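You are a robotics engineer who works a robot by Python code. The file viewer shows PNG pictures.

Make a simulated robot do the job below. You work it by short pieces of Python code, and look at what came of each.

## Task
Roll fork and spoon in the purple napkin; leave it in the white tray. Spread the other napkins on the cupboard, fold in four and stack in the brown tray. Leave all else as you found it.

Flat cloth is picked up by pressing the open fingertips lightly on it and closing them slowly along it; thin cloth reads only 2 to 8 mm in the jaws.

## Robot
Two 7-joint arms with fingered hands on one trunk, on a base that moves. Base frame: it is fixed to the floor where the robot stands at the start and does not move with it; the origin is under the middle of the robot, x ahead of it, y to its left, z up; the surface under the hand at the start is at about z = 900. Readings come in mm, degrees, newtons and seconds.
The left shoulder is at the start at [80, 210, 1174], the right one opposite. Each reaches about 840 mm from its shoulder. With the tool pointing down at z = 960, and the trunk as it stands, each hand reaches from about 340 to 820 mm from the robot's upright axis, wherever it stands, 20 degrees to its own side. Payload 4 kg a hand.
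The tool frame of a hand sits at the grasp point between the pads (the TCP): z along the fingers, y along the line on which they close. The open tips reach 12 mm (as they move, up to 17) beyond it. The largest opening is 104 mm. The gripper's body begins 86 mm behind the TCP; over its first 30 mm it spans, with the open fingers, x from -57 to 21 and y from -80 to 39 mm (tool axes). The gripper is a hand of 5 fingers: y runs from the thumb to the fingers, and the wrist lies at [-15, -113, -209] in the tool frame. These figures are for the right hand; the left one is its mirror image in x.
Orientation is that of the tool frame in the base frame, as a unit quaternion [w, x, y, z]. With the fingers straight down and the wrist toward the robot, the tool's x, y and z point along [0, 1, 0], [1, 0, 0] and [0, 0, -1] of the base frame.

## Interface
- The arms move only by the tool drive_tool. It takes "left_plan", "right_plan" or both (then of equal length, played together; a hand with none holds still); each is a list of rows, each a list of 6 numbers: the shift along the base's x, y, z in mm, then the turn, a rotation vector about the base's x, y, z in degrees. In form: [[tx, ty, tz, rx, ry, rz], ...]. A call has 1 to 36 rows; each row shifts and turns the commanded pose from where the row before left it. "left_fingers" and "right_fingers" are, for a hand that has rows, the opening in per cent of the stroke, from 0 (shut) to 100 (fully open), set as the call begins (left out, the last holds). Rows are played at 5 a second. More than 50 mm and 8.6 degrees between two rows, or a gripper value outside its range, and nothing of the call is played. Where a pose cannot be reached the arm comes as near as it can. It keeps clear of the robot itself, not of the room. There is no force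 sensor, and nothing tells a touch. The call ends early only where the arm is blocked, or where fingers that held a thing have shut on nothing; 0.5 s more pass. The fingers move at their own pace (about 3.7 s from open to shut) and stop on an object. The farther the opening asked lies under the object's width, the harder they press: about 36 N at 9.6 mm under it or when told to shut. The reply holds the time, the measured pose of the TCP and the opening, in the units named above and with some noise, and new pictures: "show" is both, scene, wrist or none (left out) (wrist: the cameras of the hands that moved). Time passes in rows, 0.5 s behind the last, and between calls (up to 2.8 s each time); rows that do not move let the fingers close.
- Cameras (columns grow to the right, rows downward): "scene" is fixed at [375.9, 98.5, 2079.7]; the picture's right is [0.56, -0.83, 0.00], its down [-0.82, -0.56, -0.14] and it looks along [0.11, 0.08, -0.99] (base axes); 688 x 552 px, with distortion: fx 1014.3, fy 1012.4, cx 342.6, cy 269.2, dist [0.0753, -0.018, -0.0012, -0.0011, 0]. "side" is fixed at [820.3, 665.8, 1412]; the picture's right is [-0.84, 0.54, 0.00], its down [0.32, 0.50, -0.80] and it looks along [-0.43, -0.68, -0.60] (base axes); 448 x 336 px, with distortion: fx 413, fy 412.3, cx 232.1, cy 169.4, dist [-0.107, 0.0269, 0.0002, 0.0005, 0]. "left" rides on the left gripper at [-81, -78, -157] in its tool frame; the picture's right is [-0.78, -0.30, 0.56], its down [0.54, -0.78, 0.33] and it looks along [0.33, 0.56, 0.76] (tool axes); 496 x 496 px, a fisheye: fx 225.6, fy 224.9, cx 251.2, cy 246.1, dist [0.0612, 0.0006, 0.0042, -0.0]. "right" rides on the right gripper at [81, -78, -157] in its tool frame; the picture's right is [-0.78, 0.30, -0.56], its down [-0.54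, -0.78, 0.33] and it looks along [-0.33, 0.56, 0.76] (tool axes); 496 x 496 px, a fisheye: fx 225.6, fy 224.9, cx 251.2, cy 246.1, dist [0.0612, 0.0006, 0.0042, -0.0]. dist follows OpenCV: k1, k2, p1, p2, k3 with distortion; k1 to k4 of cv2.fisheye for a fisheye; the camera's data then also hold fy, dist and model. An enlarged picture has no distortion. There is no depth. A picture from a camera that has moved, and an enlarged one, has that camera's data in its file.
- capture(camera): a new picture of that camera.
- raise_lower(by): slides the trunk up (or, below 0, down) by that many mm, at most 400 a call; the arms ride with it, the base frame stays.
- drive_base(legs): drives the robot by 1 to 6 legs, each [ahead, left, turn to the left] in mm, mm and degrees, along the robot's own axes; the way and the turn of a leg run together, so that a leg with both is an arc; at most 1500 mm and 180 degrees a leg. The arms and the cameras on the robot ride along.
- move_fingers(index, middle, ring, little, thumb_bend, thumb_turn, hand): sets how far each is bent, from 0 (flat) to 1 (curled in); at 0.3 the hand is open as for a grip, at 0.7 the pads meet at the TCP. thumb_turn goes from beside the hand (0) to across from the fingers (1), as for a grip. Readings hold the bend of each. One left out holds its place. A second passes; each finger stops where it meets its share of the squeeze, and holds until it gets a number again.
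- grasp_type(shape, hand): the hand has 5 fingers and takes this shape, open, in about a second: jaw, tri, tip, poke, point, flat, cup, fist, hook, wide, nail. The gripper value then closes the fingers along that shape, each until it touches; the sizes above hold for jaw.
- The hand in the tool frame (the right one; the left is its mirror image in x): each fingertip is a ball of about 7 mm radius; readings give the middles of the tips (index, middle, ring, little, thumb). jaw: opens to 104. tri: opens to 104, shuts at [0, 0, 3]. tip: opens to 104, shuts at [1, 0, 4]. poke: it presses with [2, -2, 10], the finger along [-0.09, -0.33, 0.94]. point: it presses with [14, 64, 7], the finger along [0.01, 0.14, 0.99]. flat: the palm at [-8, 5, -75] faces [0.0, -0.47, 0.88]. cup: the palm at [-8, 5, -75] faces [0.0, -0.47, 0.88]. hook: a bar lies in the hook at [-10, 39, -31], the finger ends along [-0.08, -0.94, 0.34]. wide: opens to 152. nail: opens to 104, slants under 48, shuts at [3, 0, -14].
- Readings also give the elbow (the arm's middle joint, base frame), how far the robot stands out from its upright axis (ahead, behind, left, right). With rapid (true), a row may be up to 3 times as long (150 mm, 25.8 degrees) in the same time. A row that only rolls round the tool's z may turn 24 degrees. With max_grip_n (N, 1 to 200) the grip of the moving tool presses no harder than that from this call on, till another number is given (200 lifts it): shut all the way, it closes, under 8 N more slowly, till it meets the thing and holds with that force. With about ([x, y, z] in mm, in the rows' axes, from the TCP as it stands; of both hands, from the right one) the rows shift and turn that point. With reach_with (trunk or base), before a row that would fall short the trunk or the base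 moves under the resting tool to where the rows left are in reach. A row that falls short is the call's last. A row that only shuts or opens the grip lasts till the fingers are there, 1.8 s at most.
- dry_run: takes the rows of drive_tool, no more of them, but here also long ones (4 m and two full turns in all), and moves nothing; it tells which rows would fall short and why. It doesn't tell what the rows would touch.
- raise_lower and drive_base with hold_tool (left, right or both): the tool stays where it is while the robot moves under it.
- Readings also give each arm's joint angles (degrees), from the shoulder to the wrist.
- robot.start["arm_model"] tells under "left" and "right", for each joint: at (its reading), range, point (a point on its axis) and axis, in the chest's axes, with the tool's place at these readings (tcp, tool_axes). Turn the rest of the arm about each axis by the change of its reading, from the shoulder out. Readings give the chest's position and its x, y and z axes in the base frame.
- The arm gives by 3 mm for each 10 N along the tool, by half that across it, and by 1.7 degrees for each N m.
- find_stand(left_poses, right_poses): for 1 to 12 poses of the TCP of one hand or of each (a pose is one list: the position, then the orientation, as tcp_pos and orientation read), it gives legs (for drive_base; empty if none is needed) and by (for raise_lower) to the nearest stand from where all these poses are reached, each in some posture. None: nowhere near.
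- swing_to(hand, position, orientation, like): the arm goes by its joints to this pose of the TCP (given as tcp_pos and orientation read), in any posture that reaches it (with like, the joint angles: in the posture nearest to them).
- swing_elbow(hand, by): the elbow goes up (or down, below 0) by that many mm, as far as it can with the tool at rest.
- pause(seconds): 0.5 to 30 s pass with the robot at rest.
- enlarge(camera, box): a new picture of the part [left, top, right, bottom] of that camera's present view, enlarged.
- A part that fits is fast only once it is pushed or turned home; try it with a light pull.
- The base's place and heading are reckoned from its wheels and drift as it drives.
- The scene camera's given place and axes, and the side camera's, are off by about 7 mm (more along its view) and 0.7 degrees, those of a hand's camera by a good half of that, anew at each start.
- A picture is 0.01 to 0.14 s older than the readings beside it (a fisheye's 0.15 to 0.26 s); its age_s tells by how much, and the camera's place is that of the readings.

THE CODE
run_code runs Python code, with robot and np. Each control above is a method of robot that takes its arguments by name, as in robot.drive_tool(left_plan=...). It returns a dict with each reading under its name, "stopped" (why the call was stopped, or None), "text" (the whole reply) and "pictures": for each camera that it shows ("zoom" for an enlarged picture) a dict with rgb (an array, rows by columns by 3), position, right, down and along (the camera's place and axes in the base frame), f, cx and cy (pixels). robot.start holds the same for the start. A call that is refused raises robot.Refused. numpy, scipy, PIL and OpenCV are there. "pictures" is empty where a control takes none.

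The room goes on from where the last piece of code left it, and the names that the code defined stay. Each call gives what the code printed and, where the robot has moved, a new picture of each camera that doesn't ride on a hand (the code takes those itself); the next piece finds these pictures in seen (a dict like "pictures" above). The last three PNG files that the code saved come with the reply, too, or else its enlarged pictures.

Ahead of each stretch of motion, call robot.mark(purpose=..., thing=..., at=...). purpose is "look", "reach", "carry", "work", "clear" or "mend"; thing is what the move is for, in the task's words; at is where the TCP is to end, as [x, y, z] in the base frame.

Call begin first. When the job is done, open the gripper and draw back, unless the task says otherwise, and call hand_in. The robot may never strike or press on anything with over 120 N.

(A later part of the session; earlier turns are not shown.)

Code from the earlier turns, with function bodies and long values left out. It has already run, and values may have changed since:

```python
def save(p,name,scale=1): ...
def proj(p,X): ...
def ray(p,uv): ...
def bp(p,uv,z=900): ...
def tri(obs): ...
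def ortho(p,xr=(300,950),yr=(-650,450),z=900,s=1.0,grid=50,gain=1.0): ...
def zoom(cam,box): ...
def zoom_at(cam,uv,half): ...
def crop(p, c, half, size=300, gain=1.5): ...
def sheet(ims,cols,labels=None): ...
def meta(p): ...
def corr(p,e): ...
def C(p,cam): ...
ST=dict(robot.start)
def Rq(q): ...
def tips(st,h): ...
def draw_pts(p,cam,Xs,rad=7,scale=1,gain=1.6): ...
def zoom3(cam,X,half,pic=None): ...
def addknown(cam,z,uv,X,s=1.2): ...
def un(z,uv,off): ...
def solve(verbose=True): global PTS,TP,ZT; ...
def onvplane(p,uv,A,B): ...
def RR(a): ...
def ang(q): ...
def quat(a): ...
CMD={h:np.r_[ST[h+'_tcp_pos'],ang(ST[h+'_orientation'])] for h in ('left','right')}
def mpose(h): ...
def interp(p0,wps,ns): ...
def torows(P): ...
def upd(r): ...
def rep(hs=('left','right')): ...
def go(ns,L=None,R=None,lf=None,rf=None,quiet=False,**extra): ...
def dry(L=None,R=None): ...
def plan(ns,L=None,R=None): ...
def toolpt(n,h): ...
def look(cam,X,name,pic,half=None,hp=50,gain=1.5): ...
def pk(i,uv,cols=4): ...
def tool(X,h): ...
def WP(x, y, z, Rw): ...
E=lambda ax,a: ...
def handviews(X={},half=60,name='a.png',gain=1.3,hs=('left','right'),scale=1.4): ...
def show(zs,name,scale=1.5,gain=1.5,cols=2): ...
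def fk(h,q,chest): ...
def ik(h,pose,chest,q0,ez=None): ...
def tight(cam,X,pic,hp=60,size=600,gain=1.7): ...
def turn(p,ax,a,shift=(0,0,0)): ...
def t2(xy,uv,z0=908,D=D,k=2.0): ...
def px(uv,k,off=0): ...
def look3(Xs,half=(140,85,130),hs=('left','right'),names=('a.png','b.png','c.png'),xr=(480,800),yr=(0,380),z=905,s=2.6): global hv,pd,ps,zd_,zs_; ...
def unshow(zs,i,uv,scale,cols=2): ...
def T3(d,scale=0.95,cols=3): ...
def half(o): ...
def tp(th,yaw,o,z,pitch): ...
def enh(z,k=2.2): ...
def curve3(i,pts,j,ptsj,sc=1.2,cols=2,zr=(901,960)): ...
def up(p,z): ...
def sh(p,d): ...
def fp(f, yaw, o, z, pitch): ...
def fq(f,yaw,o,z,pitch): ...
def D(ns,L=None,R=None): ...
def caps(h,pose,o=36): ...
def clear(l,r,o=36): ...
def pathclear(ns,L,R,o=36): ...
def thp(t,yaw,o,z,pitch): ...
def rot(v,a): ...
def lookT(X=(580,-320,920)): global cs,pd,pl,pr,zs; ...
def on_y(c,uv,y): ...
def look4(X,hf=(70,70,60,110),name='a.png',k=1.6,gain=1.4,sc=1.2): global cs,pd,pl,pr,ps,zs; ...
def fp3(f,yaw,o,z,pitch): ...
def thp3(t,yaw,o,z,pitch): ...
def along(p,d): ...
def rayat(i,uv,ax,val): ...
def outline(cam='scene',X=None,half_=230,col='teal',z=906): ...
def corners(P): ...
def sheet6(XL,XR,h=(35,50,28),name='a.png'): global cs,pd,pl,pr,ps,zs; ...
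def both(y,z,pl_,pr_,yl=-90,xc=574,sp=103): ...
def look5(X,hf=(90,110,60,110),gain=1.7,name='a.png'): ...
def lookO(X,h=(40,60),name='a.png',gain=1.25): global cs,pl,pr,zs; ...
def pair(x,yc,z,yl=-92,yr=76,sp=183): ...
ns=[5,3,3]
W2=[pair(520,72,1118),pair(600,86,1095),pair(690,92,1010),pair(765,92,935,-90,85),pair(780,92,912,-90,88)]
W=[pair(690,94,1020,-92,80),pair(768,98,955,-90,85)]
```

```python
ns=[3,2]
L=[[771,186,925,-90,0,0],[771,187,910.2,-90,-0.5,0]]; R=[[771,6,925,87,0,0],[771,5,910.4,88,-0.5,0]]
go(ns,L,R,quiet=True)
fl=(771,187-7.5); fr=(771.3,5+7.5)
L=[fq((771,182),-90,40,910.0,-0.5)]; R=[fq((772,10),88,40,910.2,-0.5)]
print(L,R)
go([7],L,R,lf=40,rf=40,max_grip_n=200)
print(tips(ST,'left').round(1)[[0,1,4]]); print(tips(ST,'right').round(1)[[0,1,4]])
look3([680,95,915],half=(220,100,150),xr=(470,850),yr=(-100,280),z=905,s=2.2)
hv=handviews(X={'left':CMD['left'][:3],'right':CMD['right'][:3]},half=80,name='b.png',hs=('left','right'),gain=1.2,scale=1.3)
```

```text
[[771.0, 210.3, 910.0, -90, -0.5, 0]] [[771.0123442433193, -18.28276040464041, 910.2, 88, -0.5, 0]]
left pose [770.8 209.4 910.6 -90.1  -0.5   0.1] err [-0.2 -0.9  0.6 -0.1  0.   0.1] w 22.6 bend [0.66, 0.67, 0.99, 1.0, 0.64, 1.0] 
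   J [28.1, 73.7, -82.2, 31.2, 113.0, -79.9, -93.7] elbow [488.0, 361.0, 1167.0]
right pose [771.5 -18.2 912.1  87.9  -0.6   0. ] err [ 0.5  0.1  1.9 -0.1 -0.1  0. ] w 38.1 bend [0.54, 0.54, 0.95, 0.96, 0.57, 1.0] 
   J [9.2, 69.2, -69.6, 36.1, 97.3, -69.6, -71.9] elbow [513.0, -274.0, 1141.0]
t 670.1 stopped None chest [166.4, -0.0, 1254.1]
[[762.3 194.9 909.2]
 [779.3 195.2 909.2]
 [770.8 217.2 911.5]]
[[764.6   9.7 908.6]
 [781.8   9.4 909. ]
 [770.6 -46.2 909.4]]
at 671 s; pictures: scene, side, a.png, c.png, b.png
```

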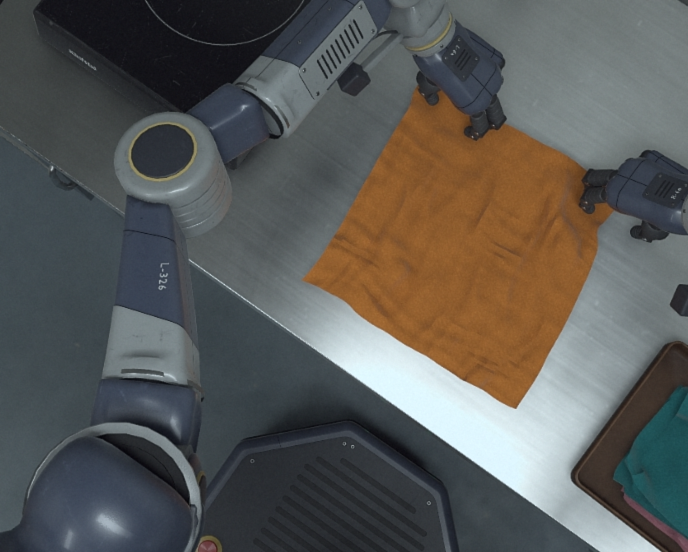

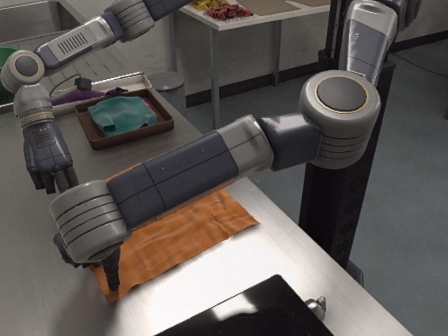

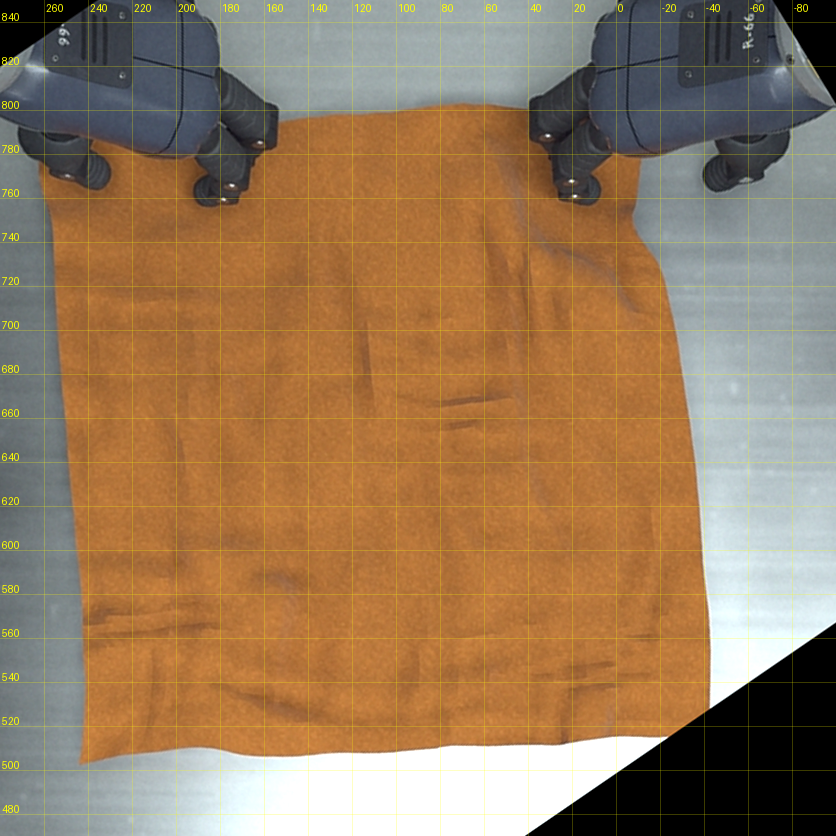

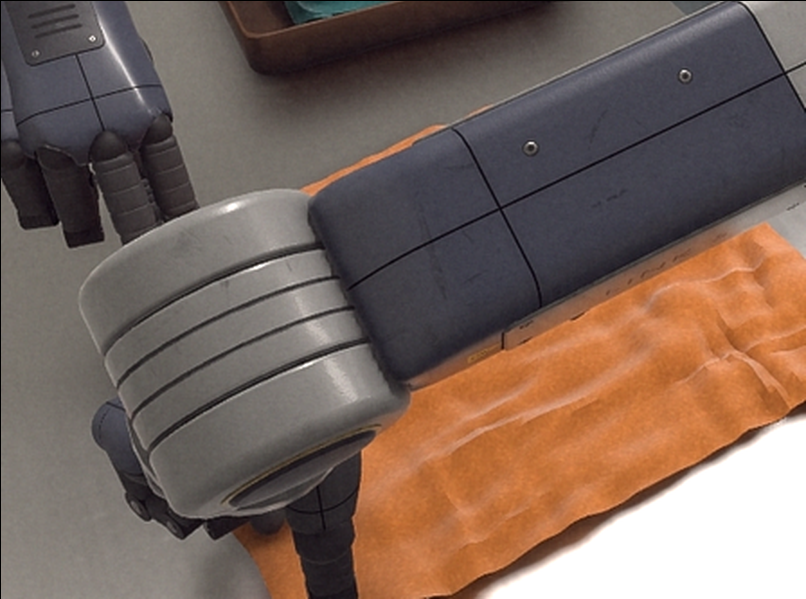

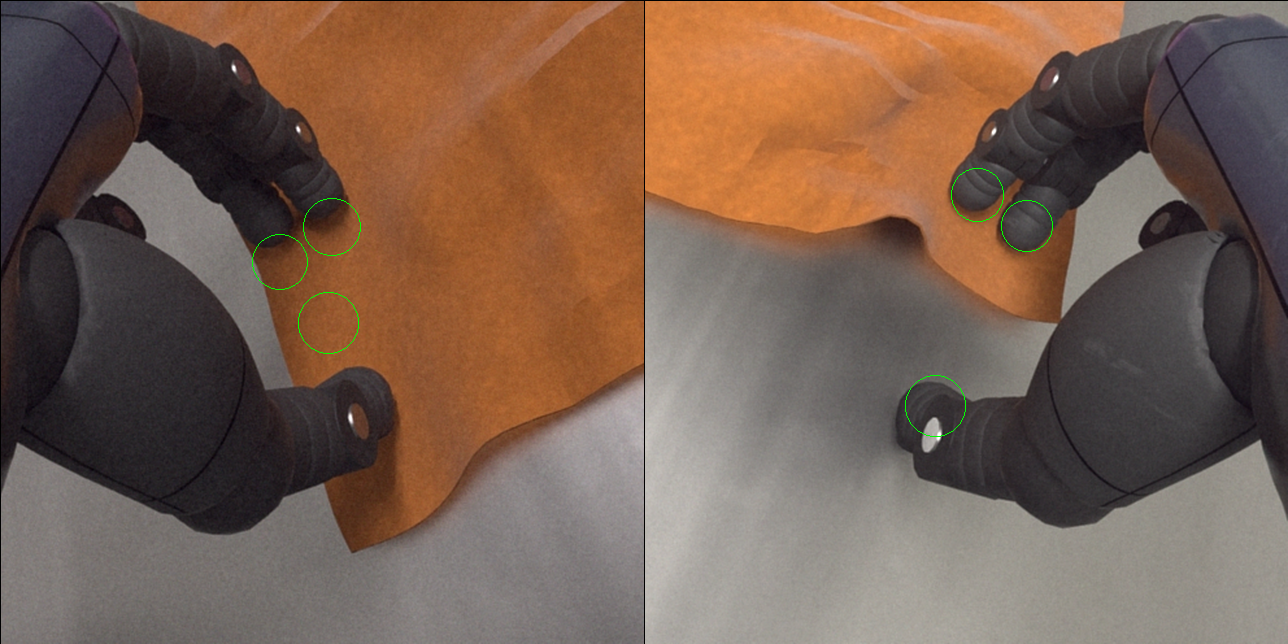

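```python
ns=[3,3,5]
L=[CMD['left'].tolist(),[765,212,950,-82,0,0],[690,250,975,-45,0,0]]
R=[fq((780,4),88,40,910.2,-0.5),[772,-26,950,80,0,0],[700,-40,975,45,0,0]]
print(pathclear(ns,L,R,40)); D(ns,L,R)
go(ns[:1],L[:1],R[:1],quiet=True)
robot.mark(purpose='clear',thing='orange napkin',at=[690,250,975])
go(ns[1:],L[1:],R[1:],lf=42,rf=42)
r=robot.pause(seconds=1.0); upd(r)
look3([660,105,905],half=(230,100,150),xr=(470,850),yr=(-90,290),z=904,s=2.2)
```

```text
(np.float64(111.6), 0)
['every row is in reach']
left pose [689.9 249.5 975.5 -44.9  -0.1   0.1] err [-0.1 -0.5  0.5  0.1 -0.1  0.1] w 43.3 bend [0.53, 0.53, 0.95, 0.96, 0.54, 1.0] 
   J [64.6, 78.9, -92.6, 88.8, 93.9, -52.6, -25.5] elbow [352.0, 484.0, 1197.0]
right pose [700.7 -40.2 974.1  44.8  -0.   -0.1] err [ 0.7 -0.2 -0.9 -0.2 -0.  -0.1] w 42.9 bend [0.53, 0.53, 0.95, 0.96, 0.53, 1.0] 
   J [33.3, 69.9, -83.7, 89.2, 63.4, -59.0, 10.2] elbow [466.0, -382.0, 1149.0]
t 674.3 stopped None chest [166.5, 0.3, 1253.7]
at 675 s; pictures: scene, side, a.png, b.png, c.png
```

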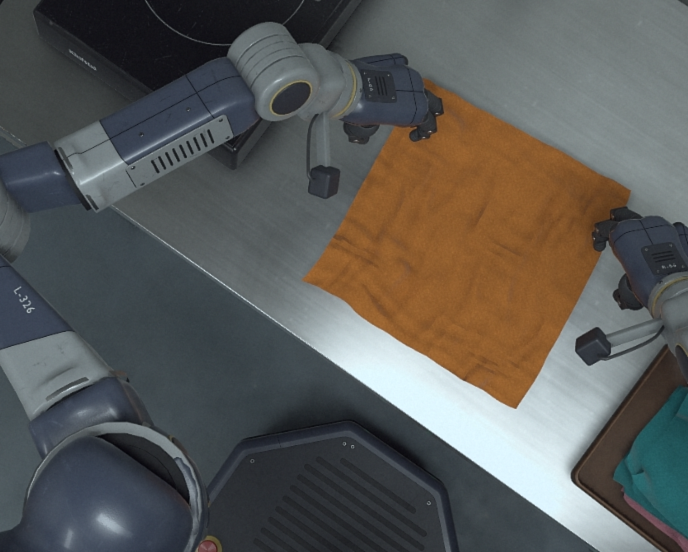

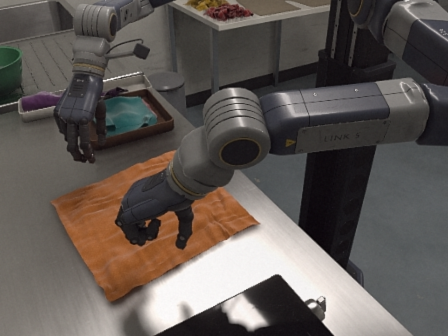

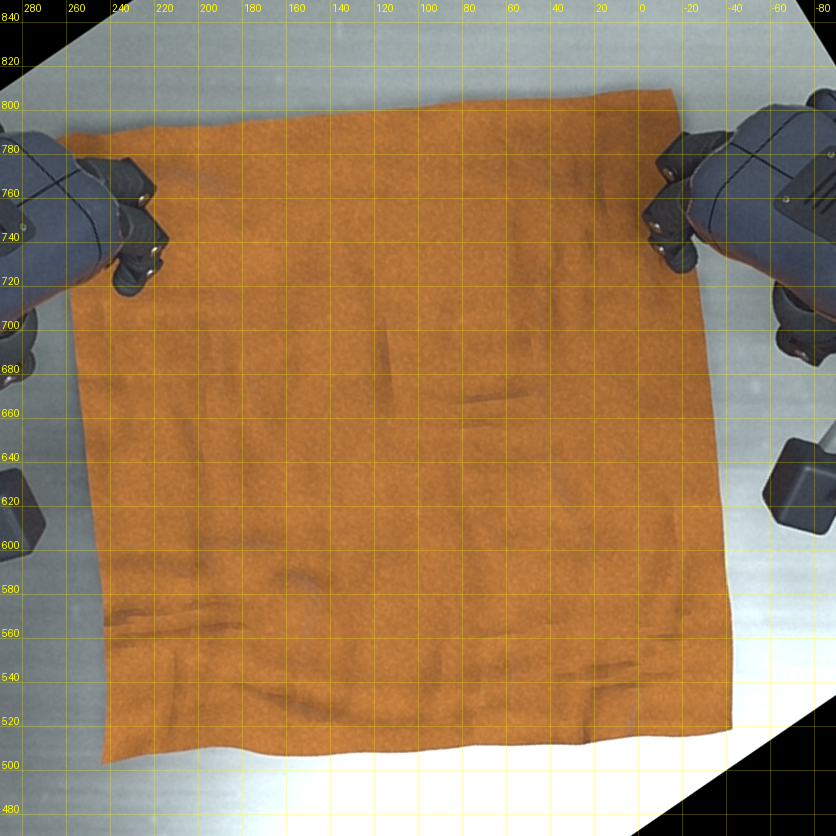

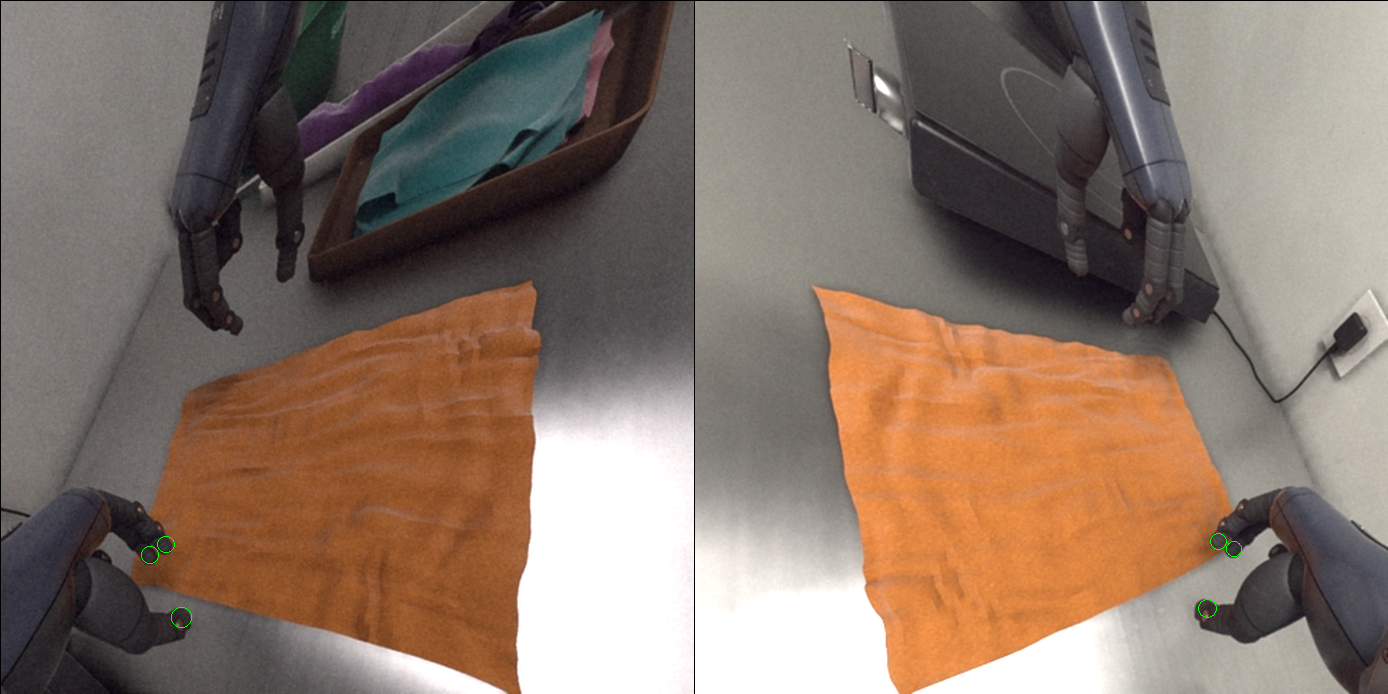

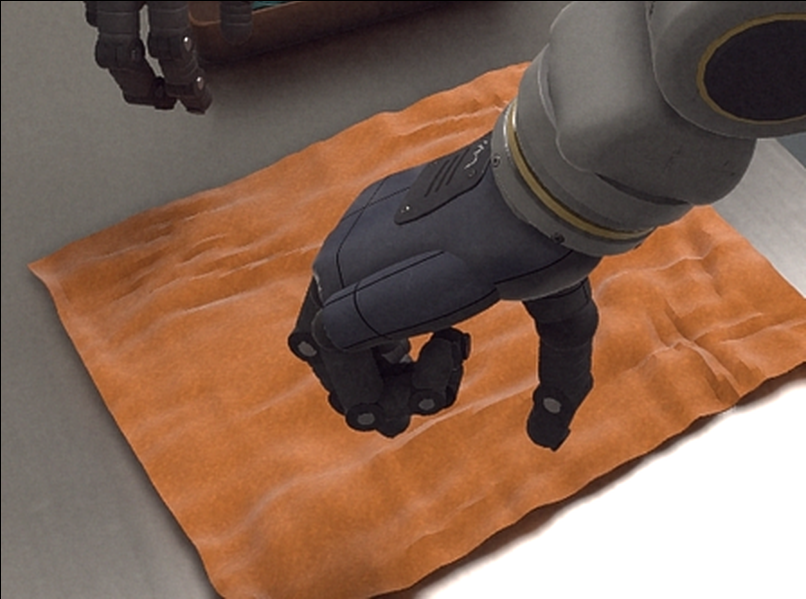

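```python
Lh=[647.5,228,909.8,4,-0.5,0]; Rh=[661.5,-10,910,4,-0.5,0]
ns=[6,3]
L=[up(Lh,935),Lh]; R=[up(Rh,935),Rh]
print(pathclear(ns,L,R,42)); D(ns,L,R)
robot.mark(purpose='reach',thing='orange napkin',at=Lh[:3])
go(ns,L,R)
print(tips(ST,'left').round(1)[[0,1,4]]); print(tips(ST,'right').round(1)[[0,1,4]])
robot.mark(purpose='work',thing='orange napkin',at=Lh[:3])
go([6],[Lh],[Rh],lf=12,rf=12,max_grip_n=8,quiet=True)
go([4],[Lh],[Rh],lf=0,rf=0)
look3([655,105,910],half=(200,100,150),xr=(470,850),yr=(-90,290),z=904,s=2.0)
```

```text
(np.float64(22.4), 6)
['every row is in reach']
left pose [646.9 226.7 912.9   3.7  -0.8  -0. ] err [-0.6 -1.3  3.1 -0.3 -0.3 -0. ] w 43.7 bend [0.53, 0.53, 0.95, 0.96, 0.54, 1.0] 
   J [64.9, 68.0, -105.7, 109.0, 30.8, -62.4, 62.8] elbow [345.0, 471.0, 1147.0]
right pose [661.3 -10.3 912.4   4.   -0.9   0.1] err [-0.2 -0.3  2.4 -0.  -0.4  0.1] w 42.9 bend [0.53, 0.53, 0.95, 0.96, 0.53, 1.0] 
   J [21.9, 58.7, -90.6, 95.3, 23.0, -78.8, 71.8] elbow [472.0, -325.0, 1098.0]
t 678.1 stopped None chest [164.3, -0.1, 1254.1]
[[676.8 219.1 909.8]
 [675.9 236.3 909.7]
 [617.6 225.6 909.5]]
[[688.3  -0.5 909. ]
 [691.5 -17.1 909. ]
 [632.6 -12.3 909.8]]
left pose [646.7 227.5 911.4   3.7  -0.8  -0. ] err [-0.8 -0.5  1.6 -0.3 -0.3 -0. ] w 7.0 bend [0.7, 0.7, 1.0, 1.0, 0.67, 1.0] 
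   J [65.2, 67.9, -105.9, 109.2, 30.5, -62.4, 62.8] elbow [344.0, 471.0, 1146.0]
right pose [661.6 -10.1 910.9   4.   -0.8   0.1] err [ 0.1 -0.1  0.9 -0.  -0.3  0.1] w 8.1 bend [0.71, 0.7, 1.0, 1.0, 0.67, 1.0] 
   J [21.9, 58.6, -90.7, 95.3, 22.9, -78.8, 71.8] elbow [472.0, -325.0, 1098.0]
t 682.1 stopped None chest [165.3, 0.2, 1253.9]
at 682 s; pictures: scene, side, a.png, b.png, c.png
```

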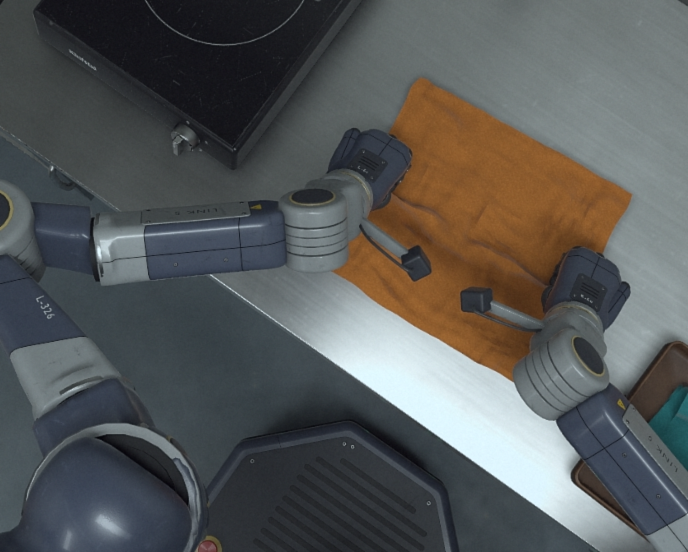

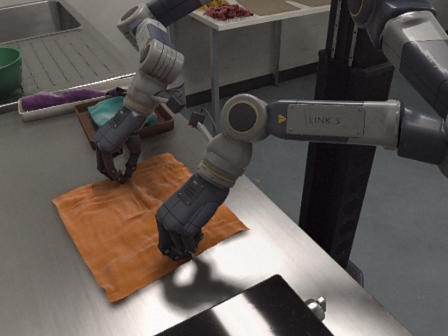

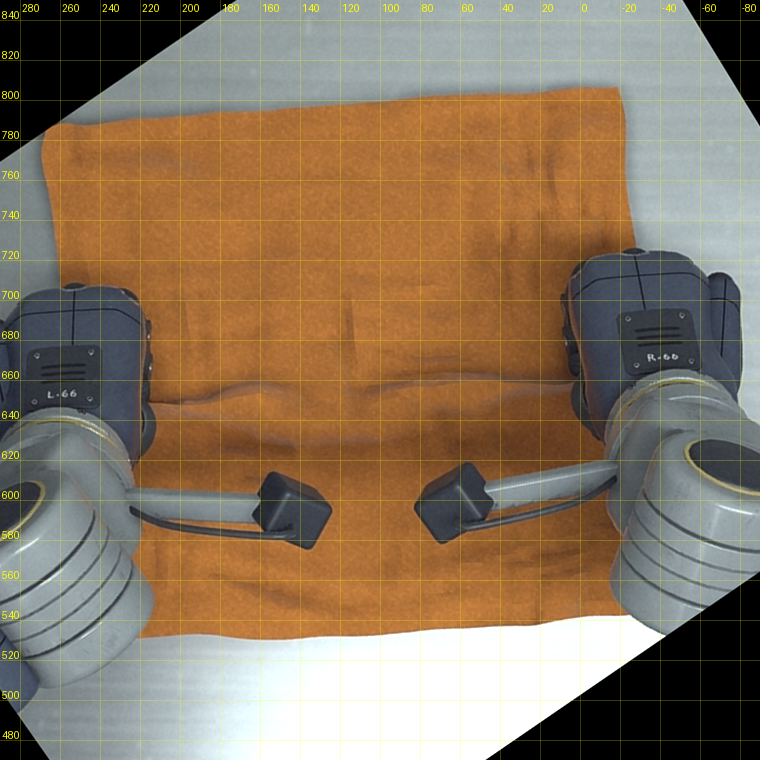

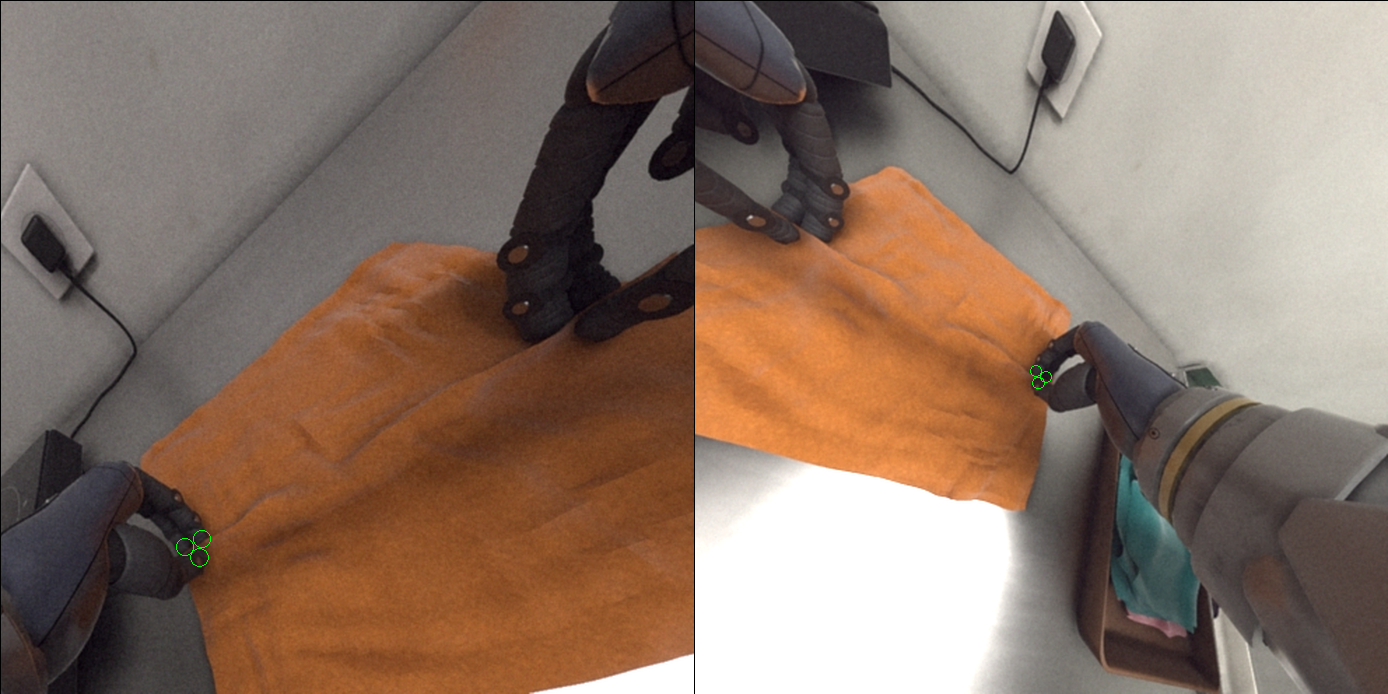

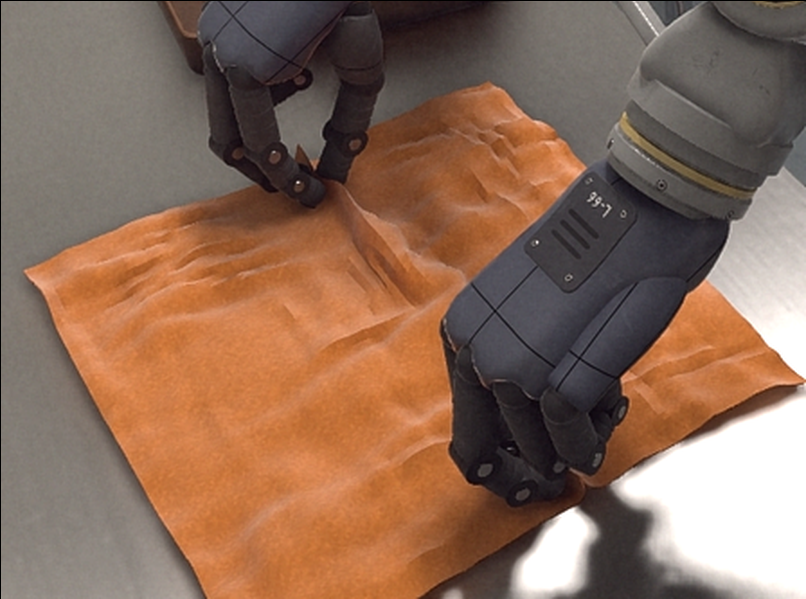

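```python
tl=(639.5,227.5); tr=(654,-10.5)
robot.mark(purpose='mend',thing='orange napkin',at=[659,228,910])
L=[thp3(tl,4,10,906.3,-6),thp3(tl,4,25,906.3,-7)]; R=[thp3(tr,4,10,906.5,-6),thp3(tr,4,25,906.5,-7)]
go([2,3],L,R,lf=25,rf=25)
print(tips(ST,'left').round(1)[[0,1,4]]); print(tips(ST,'right').round(1)[[0,1,4]])
look3([655,105,910],half=(200,100,150),xr=(470,850),yr=(-90,290),z=904,s=2.0)
```

```text
left pose [658.3 228.  916.    3.8  -6.6   0. ] err [-1.  -0.9  2.9 -0.2  0.4  0. ] w 27.8 bend [0.6, 0.6, 0.95, 0.96, 0.59, 1.0] 
   J [66.8, 65.4, -107.1, 109.9, 21.9, -60.1, 65.2] elbow [335.0, 470.0, 1134.0]
right pose [673.1  -8.9 915.3   4.1  -6.7   0. ] err [-0.7  0.2  2.   0.1  0.3  0. ] w 30.0 bend [0.6, 0.6, 0.95, 0.96, 0.58, 1.0] 
   J [22.5, 57.7, -92.6, 96.0, 15.9, -76.9, 74.4] elbow [469.0, -327.0, 1094.0]
t 683.6 stopped None chest [164.3, 0.0, 1254.0]
[[679.5 221.8 914.9]
 [677.9 238.1 914.6]
 [634.1 225.9 909.7]]
[[692.9   1.6 913.5]
 [694.1 -16.8 912.8]
 [648.4 -10.8 908.8]]
at 684 s; pictures: scene, side, a.png, b.png, c.png
```

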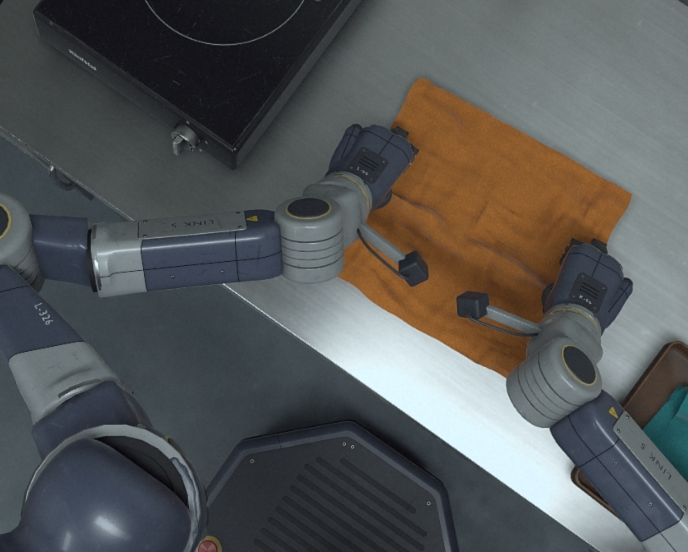

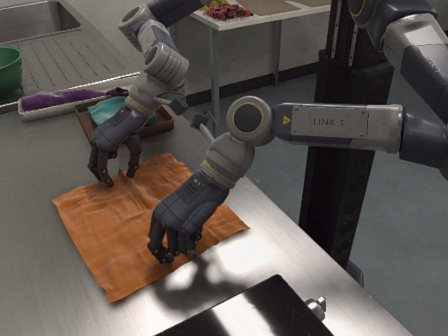

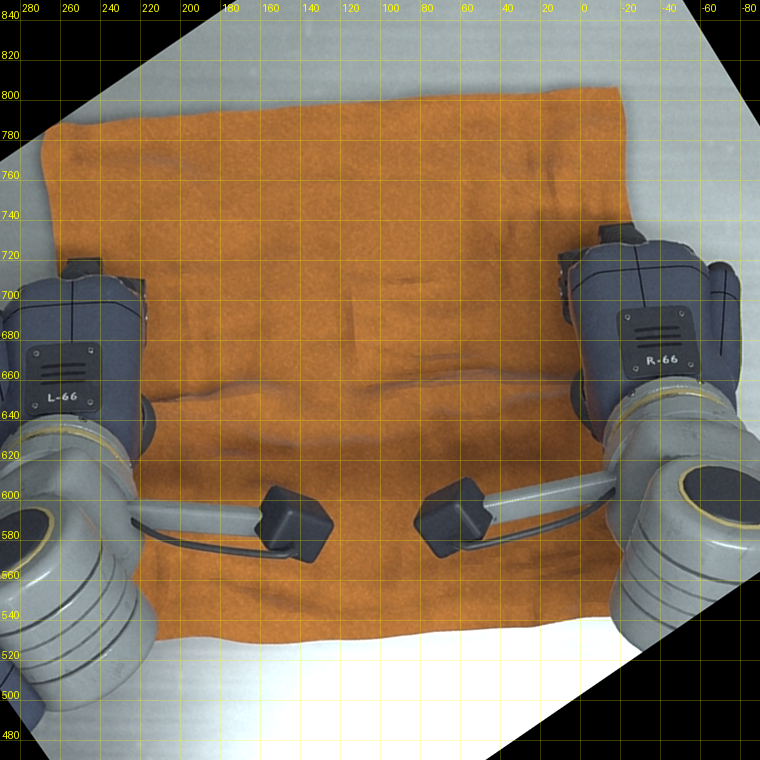

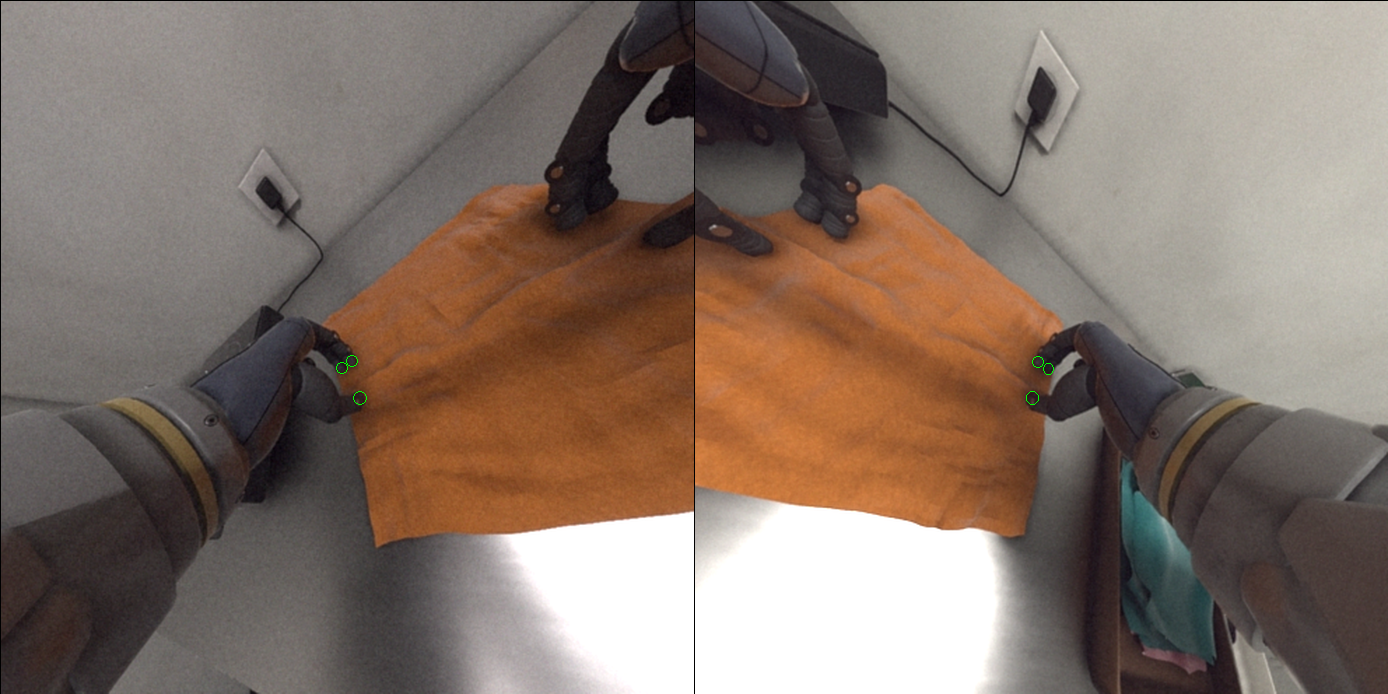

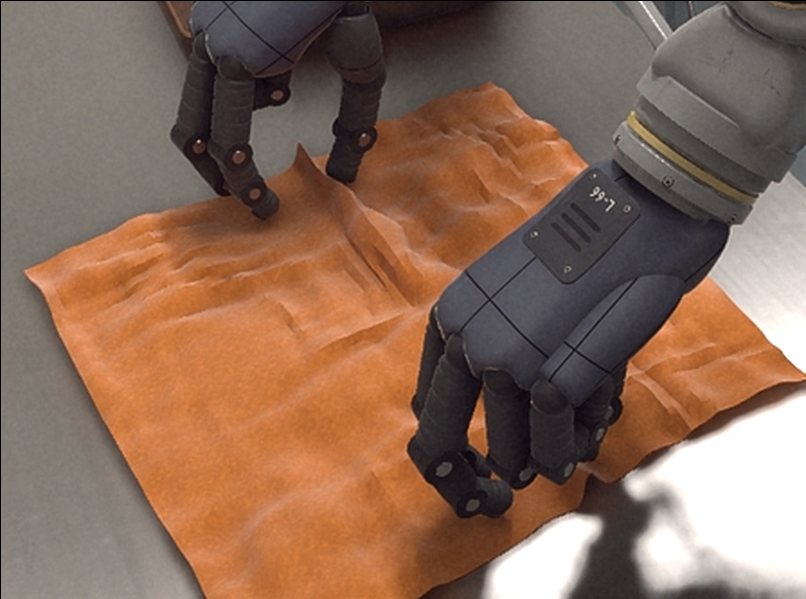

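```python
fl=(684,230.5); fr=(698,-7.5)
go([2],[fq(fl,4,27,909.6,1.5)],[fq(fr,4,27,909.8,1.5)],quiet=True)
go([3],[fq(fl,4,12,909.6,1.0)],[fq(fr,4,12,909.8,1.0)],lf=12,rf=12,max_grip_n=8,quiet=True)
go([3,1],[fq(fl,4,2,909.6,0.5)]*2,[fq(fr,4,2,909.8,0.5)]*2,lf=0,rf=0)
print(tips(ST,'left').round(1)[[0,1,4]]); print(tips(ST,'right').round(1)[[0,1,4]])
look3([665,105,910],half=(200,100,150),xr=(470,850),yr=(-90,290),z=904,s=2.0)
```

```text
left pose [674.4 229.  910.8   4.    0.8   0. ] err [-1.1 -0.9  1.2 -0.   0.3  0. ] w 8.9 bend [0.71, 0.7, 1.0, 1.0, 0.74, 1.0] 
   J [60.3, 69.1, -102.5, 102.4, 35.7, -61.6, 59.9] elbow [367.0, 463.0, 1151.0]
right pose [688.8  -7.9 911.    4.2   0.5   0.3] err [-0.7  0.2  1.2  0.2 -0.   0.3] w 9.6 bend [0.7, 0.7, 1.0, 1.0, 0.67, 1.0] 
   J [19.6, 60.4, -87.8, 88.8, 26.9, -75.6, 68.1] elbow [481.0, -317.0, 1105.0]
t 686.9 stopped None chest [165.2, 0.2, 1253.9]
[[681.6 221.9 908.5]
 [681.7 237.9 909.3]
 [671.6 227.8 911.4]]
[[696.1  -0.2 908.1]
 [698.7 -16.  908.9]
 [681.6  -7.2 909.6]]
at 687 s; pictures: scene, side, a.png, b.png, c.png
```

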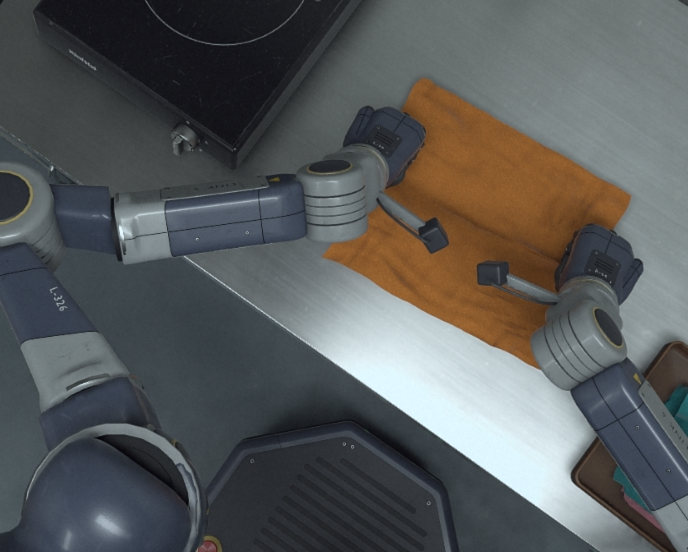

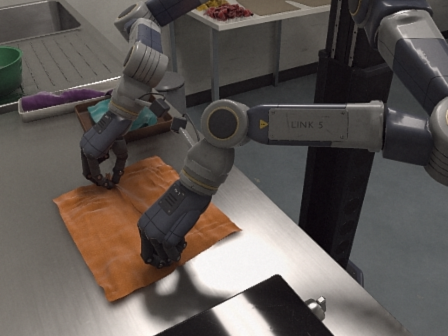

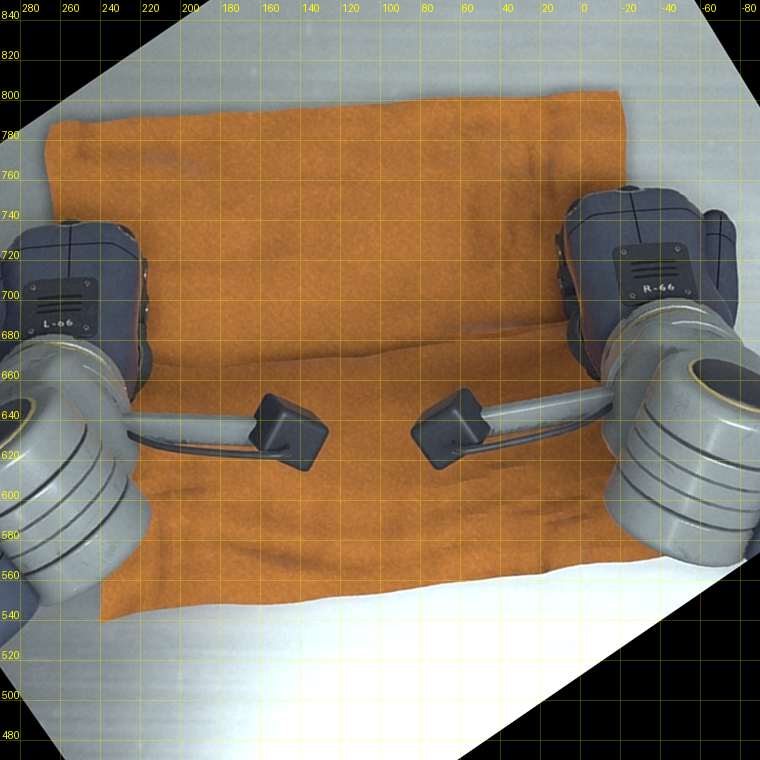

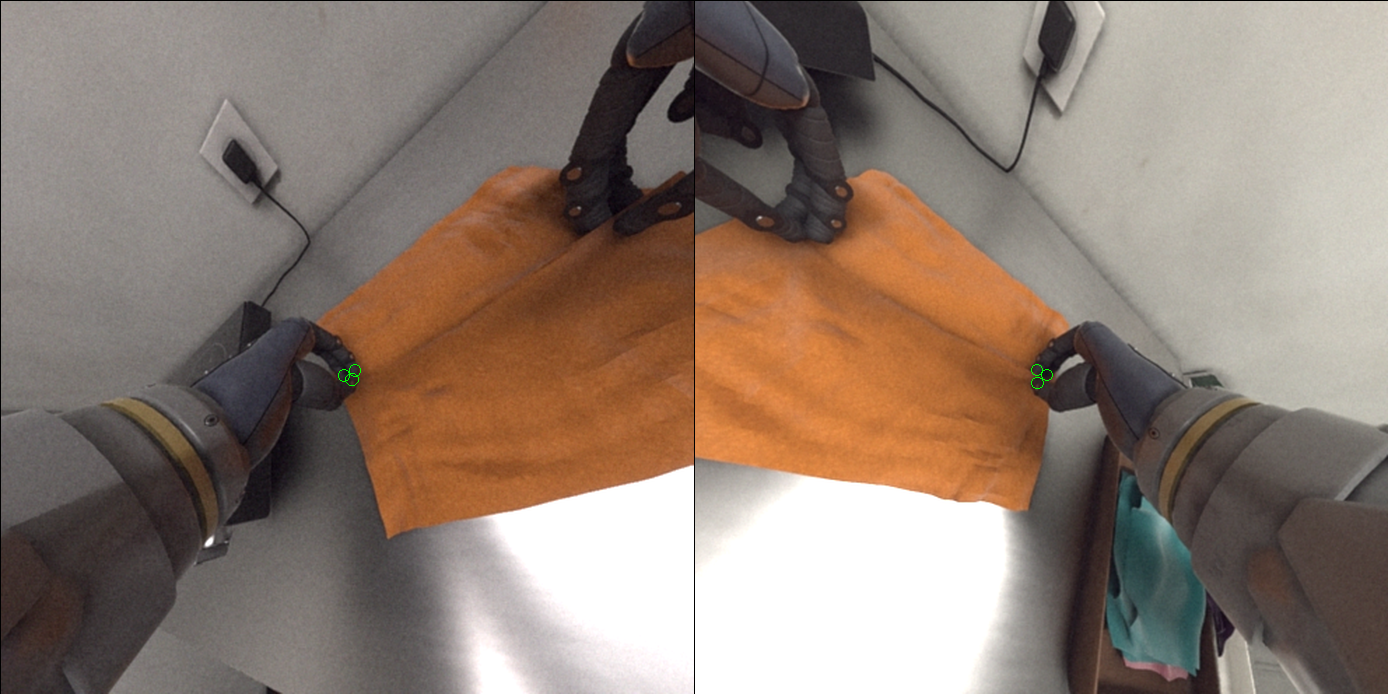

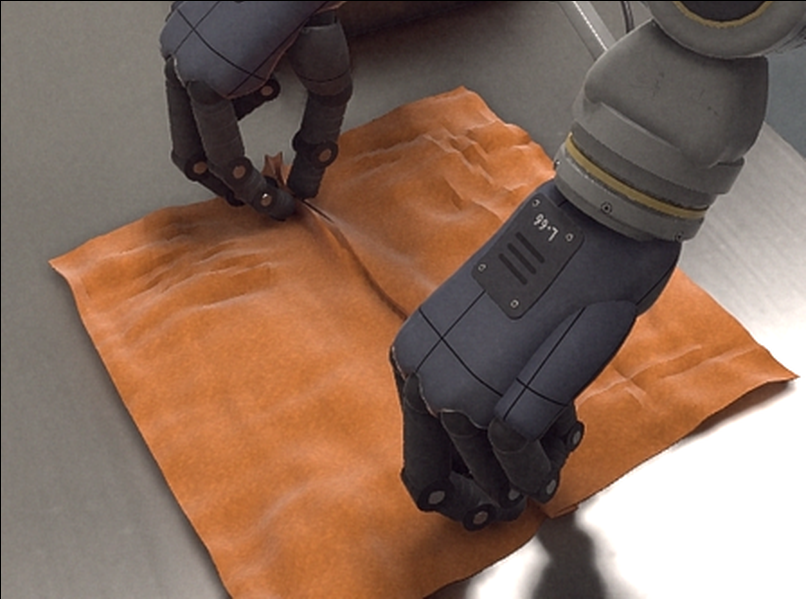

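```python
sheet6([676,229,912],[689,-8,912],h=(30,45,22),name='a.png')
```

```text
at 687 s; pictures: a.png
```

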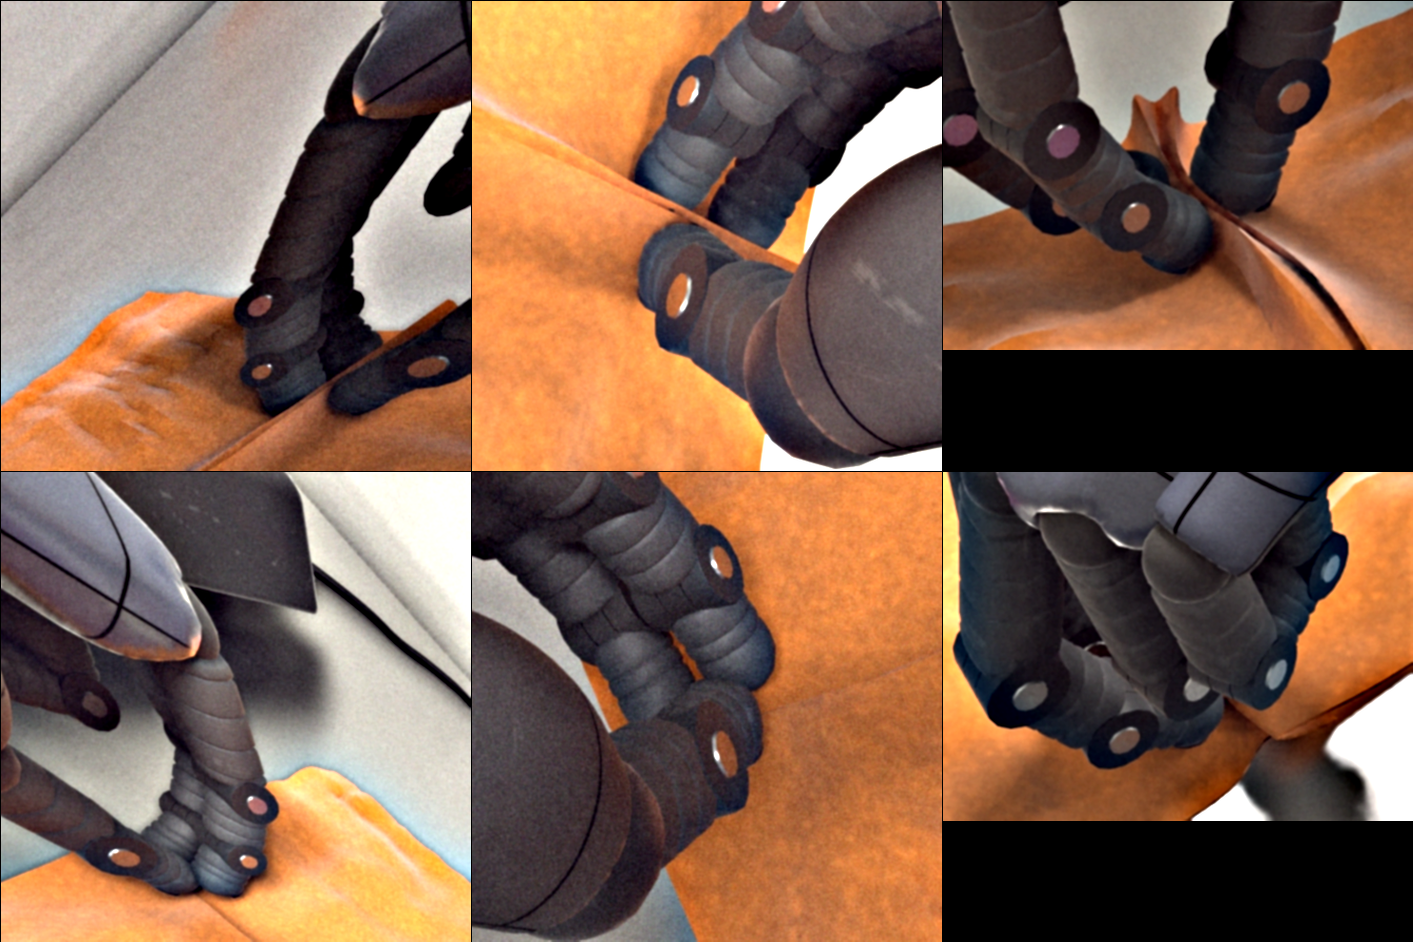

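```python
robot.mark(purpose='mend',thing='orange napkin',at=[648,228,910])
go([2,7,1],[fq(fl,4,4,909.6,-0.2),fq(fl,4,52,909.4,0),fq(fl,4,52,909.4,0)],[fq(fr,4,4,909.8,-0.2),fq(fr,4,52,909.6,0),fq(fr,4,52,909.6,0)],lf=52,rf=52,max_grip_n=200)
print(tips(ST,'left').round(1)[[0,1,4]]); print(tips(ST,'right').round(1)[[0,1,4]])
look3([655,105,910],half=(200,100,150),xr=(470,850),yr=(-90,290),z=904,s=2.0)
```

```text
left pose [648.6 226.8 911.5   4.   -0.2  -0.1] err [-0.9 -1.3  2.1 -0.  -0.2 -0.1] w 21.5 bend [0.64, 0.63, 1.0, 1.0, 0.64, 1.0] 
   J [64.4, 68.2, -105.3, 108.5, 31.6, -62.8, 62.7] elbow [348.0, 470.0, 1147.0]
right pose [664.1  -9.9 912.1   4.2  -0.4   0.2] err [ 0.6  0.   2.5  0.2 -0.4  0.2] w 55.5 bend [0.49, 0.49, 0.95, 0.96, 0.48, 1.0] 
   J [21.6, 59.5, -90.5, 94.6, 24.4, -78.5, 71.4] elbow [475.0, -325.0, 1101.0]
t 689.3 stopped None chest [165.0, 0.1, 1253.2]
[[665.9 219.5 909.5]
 [664.2 235.6 908.8]
 [637.  226.  908.7]]
[[697.7   1.3 908.2]
 [698.2 -16.7 908.3]
 [627.4 -12.9 908.4]]
at 690 s; pictures: scene, side, a.png, b.png, c.png
```

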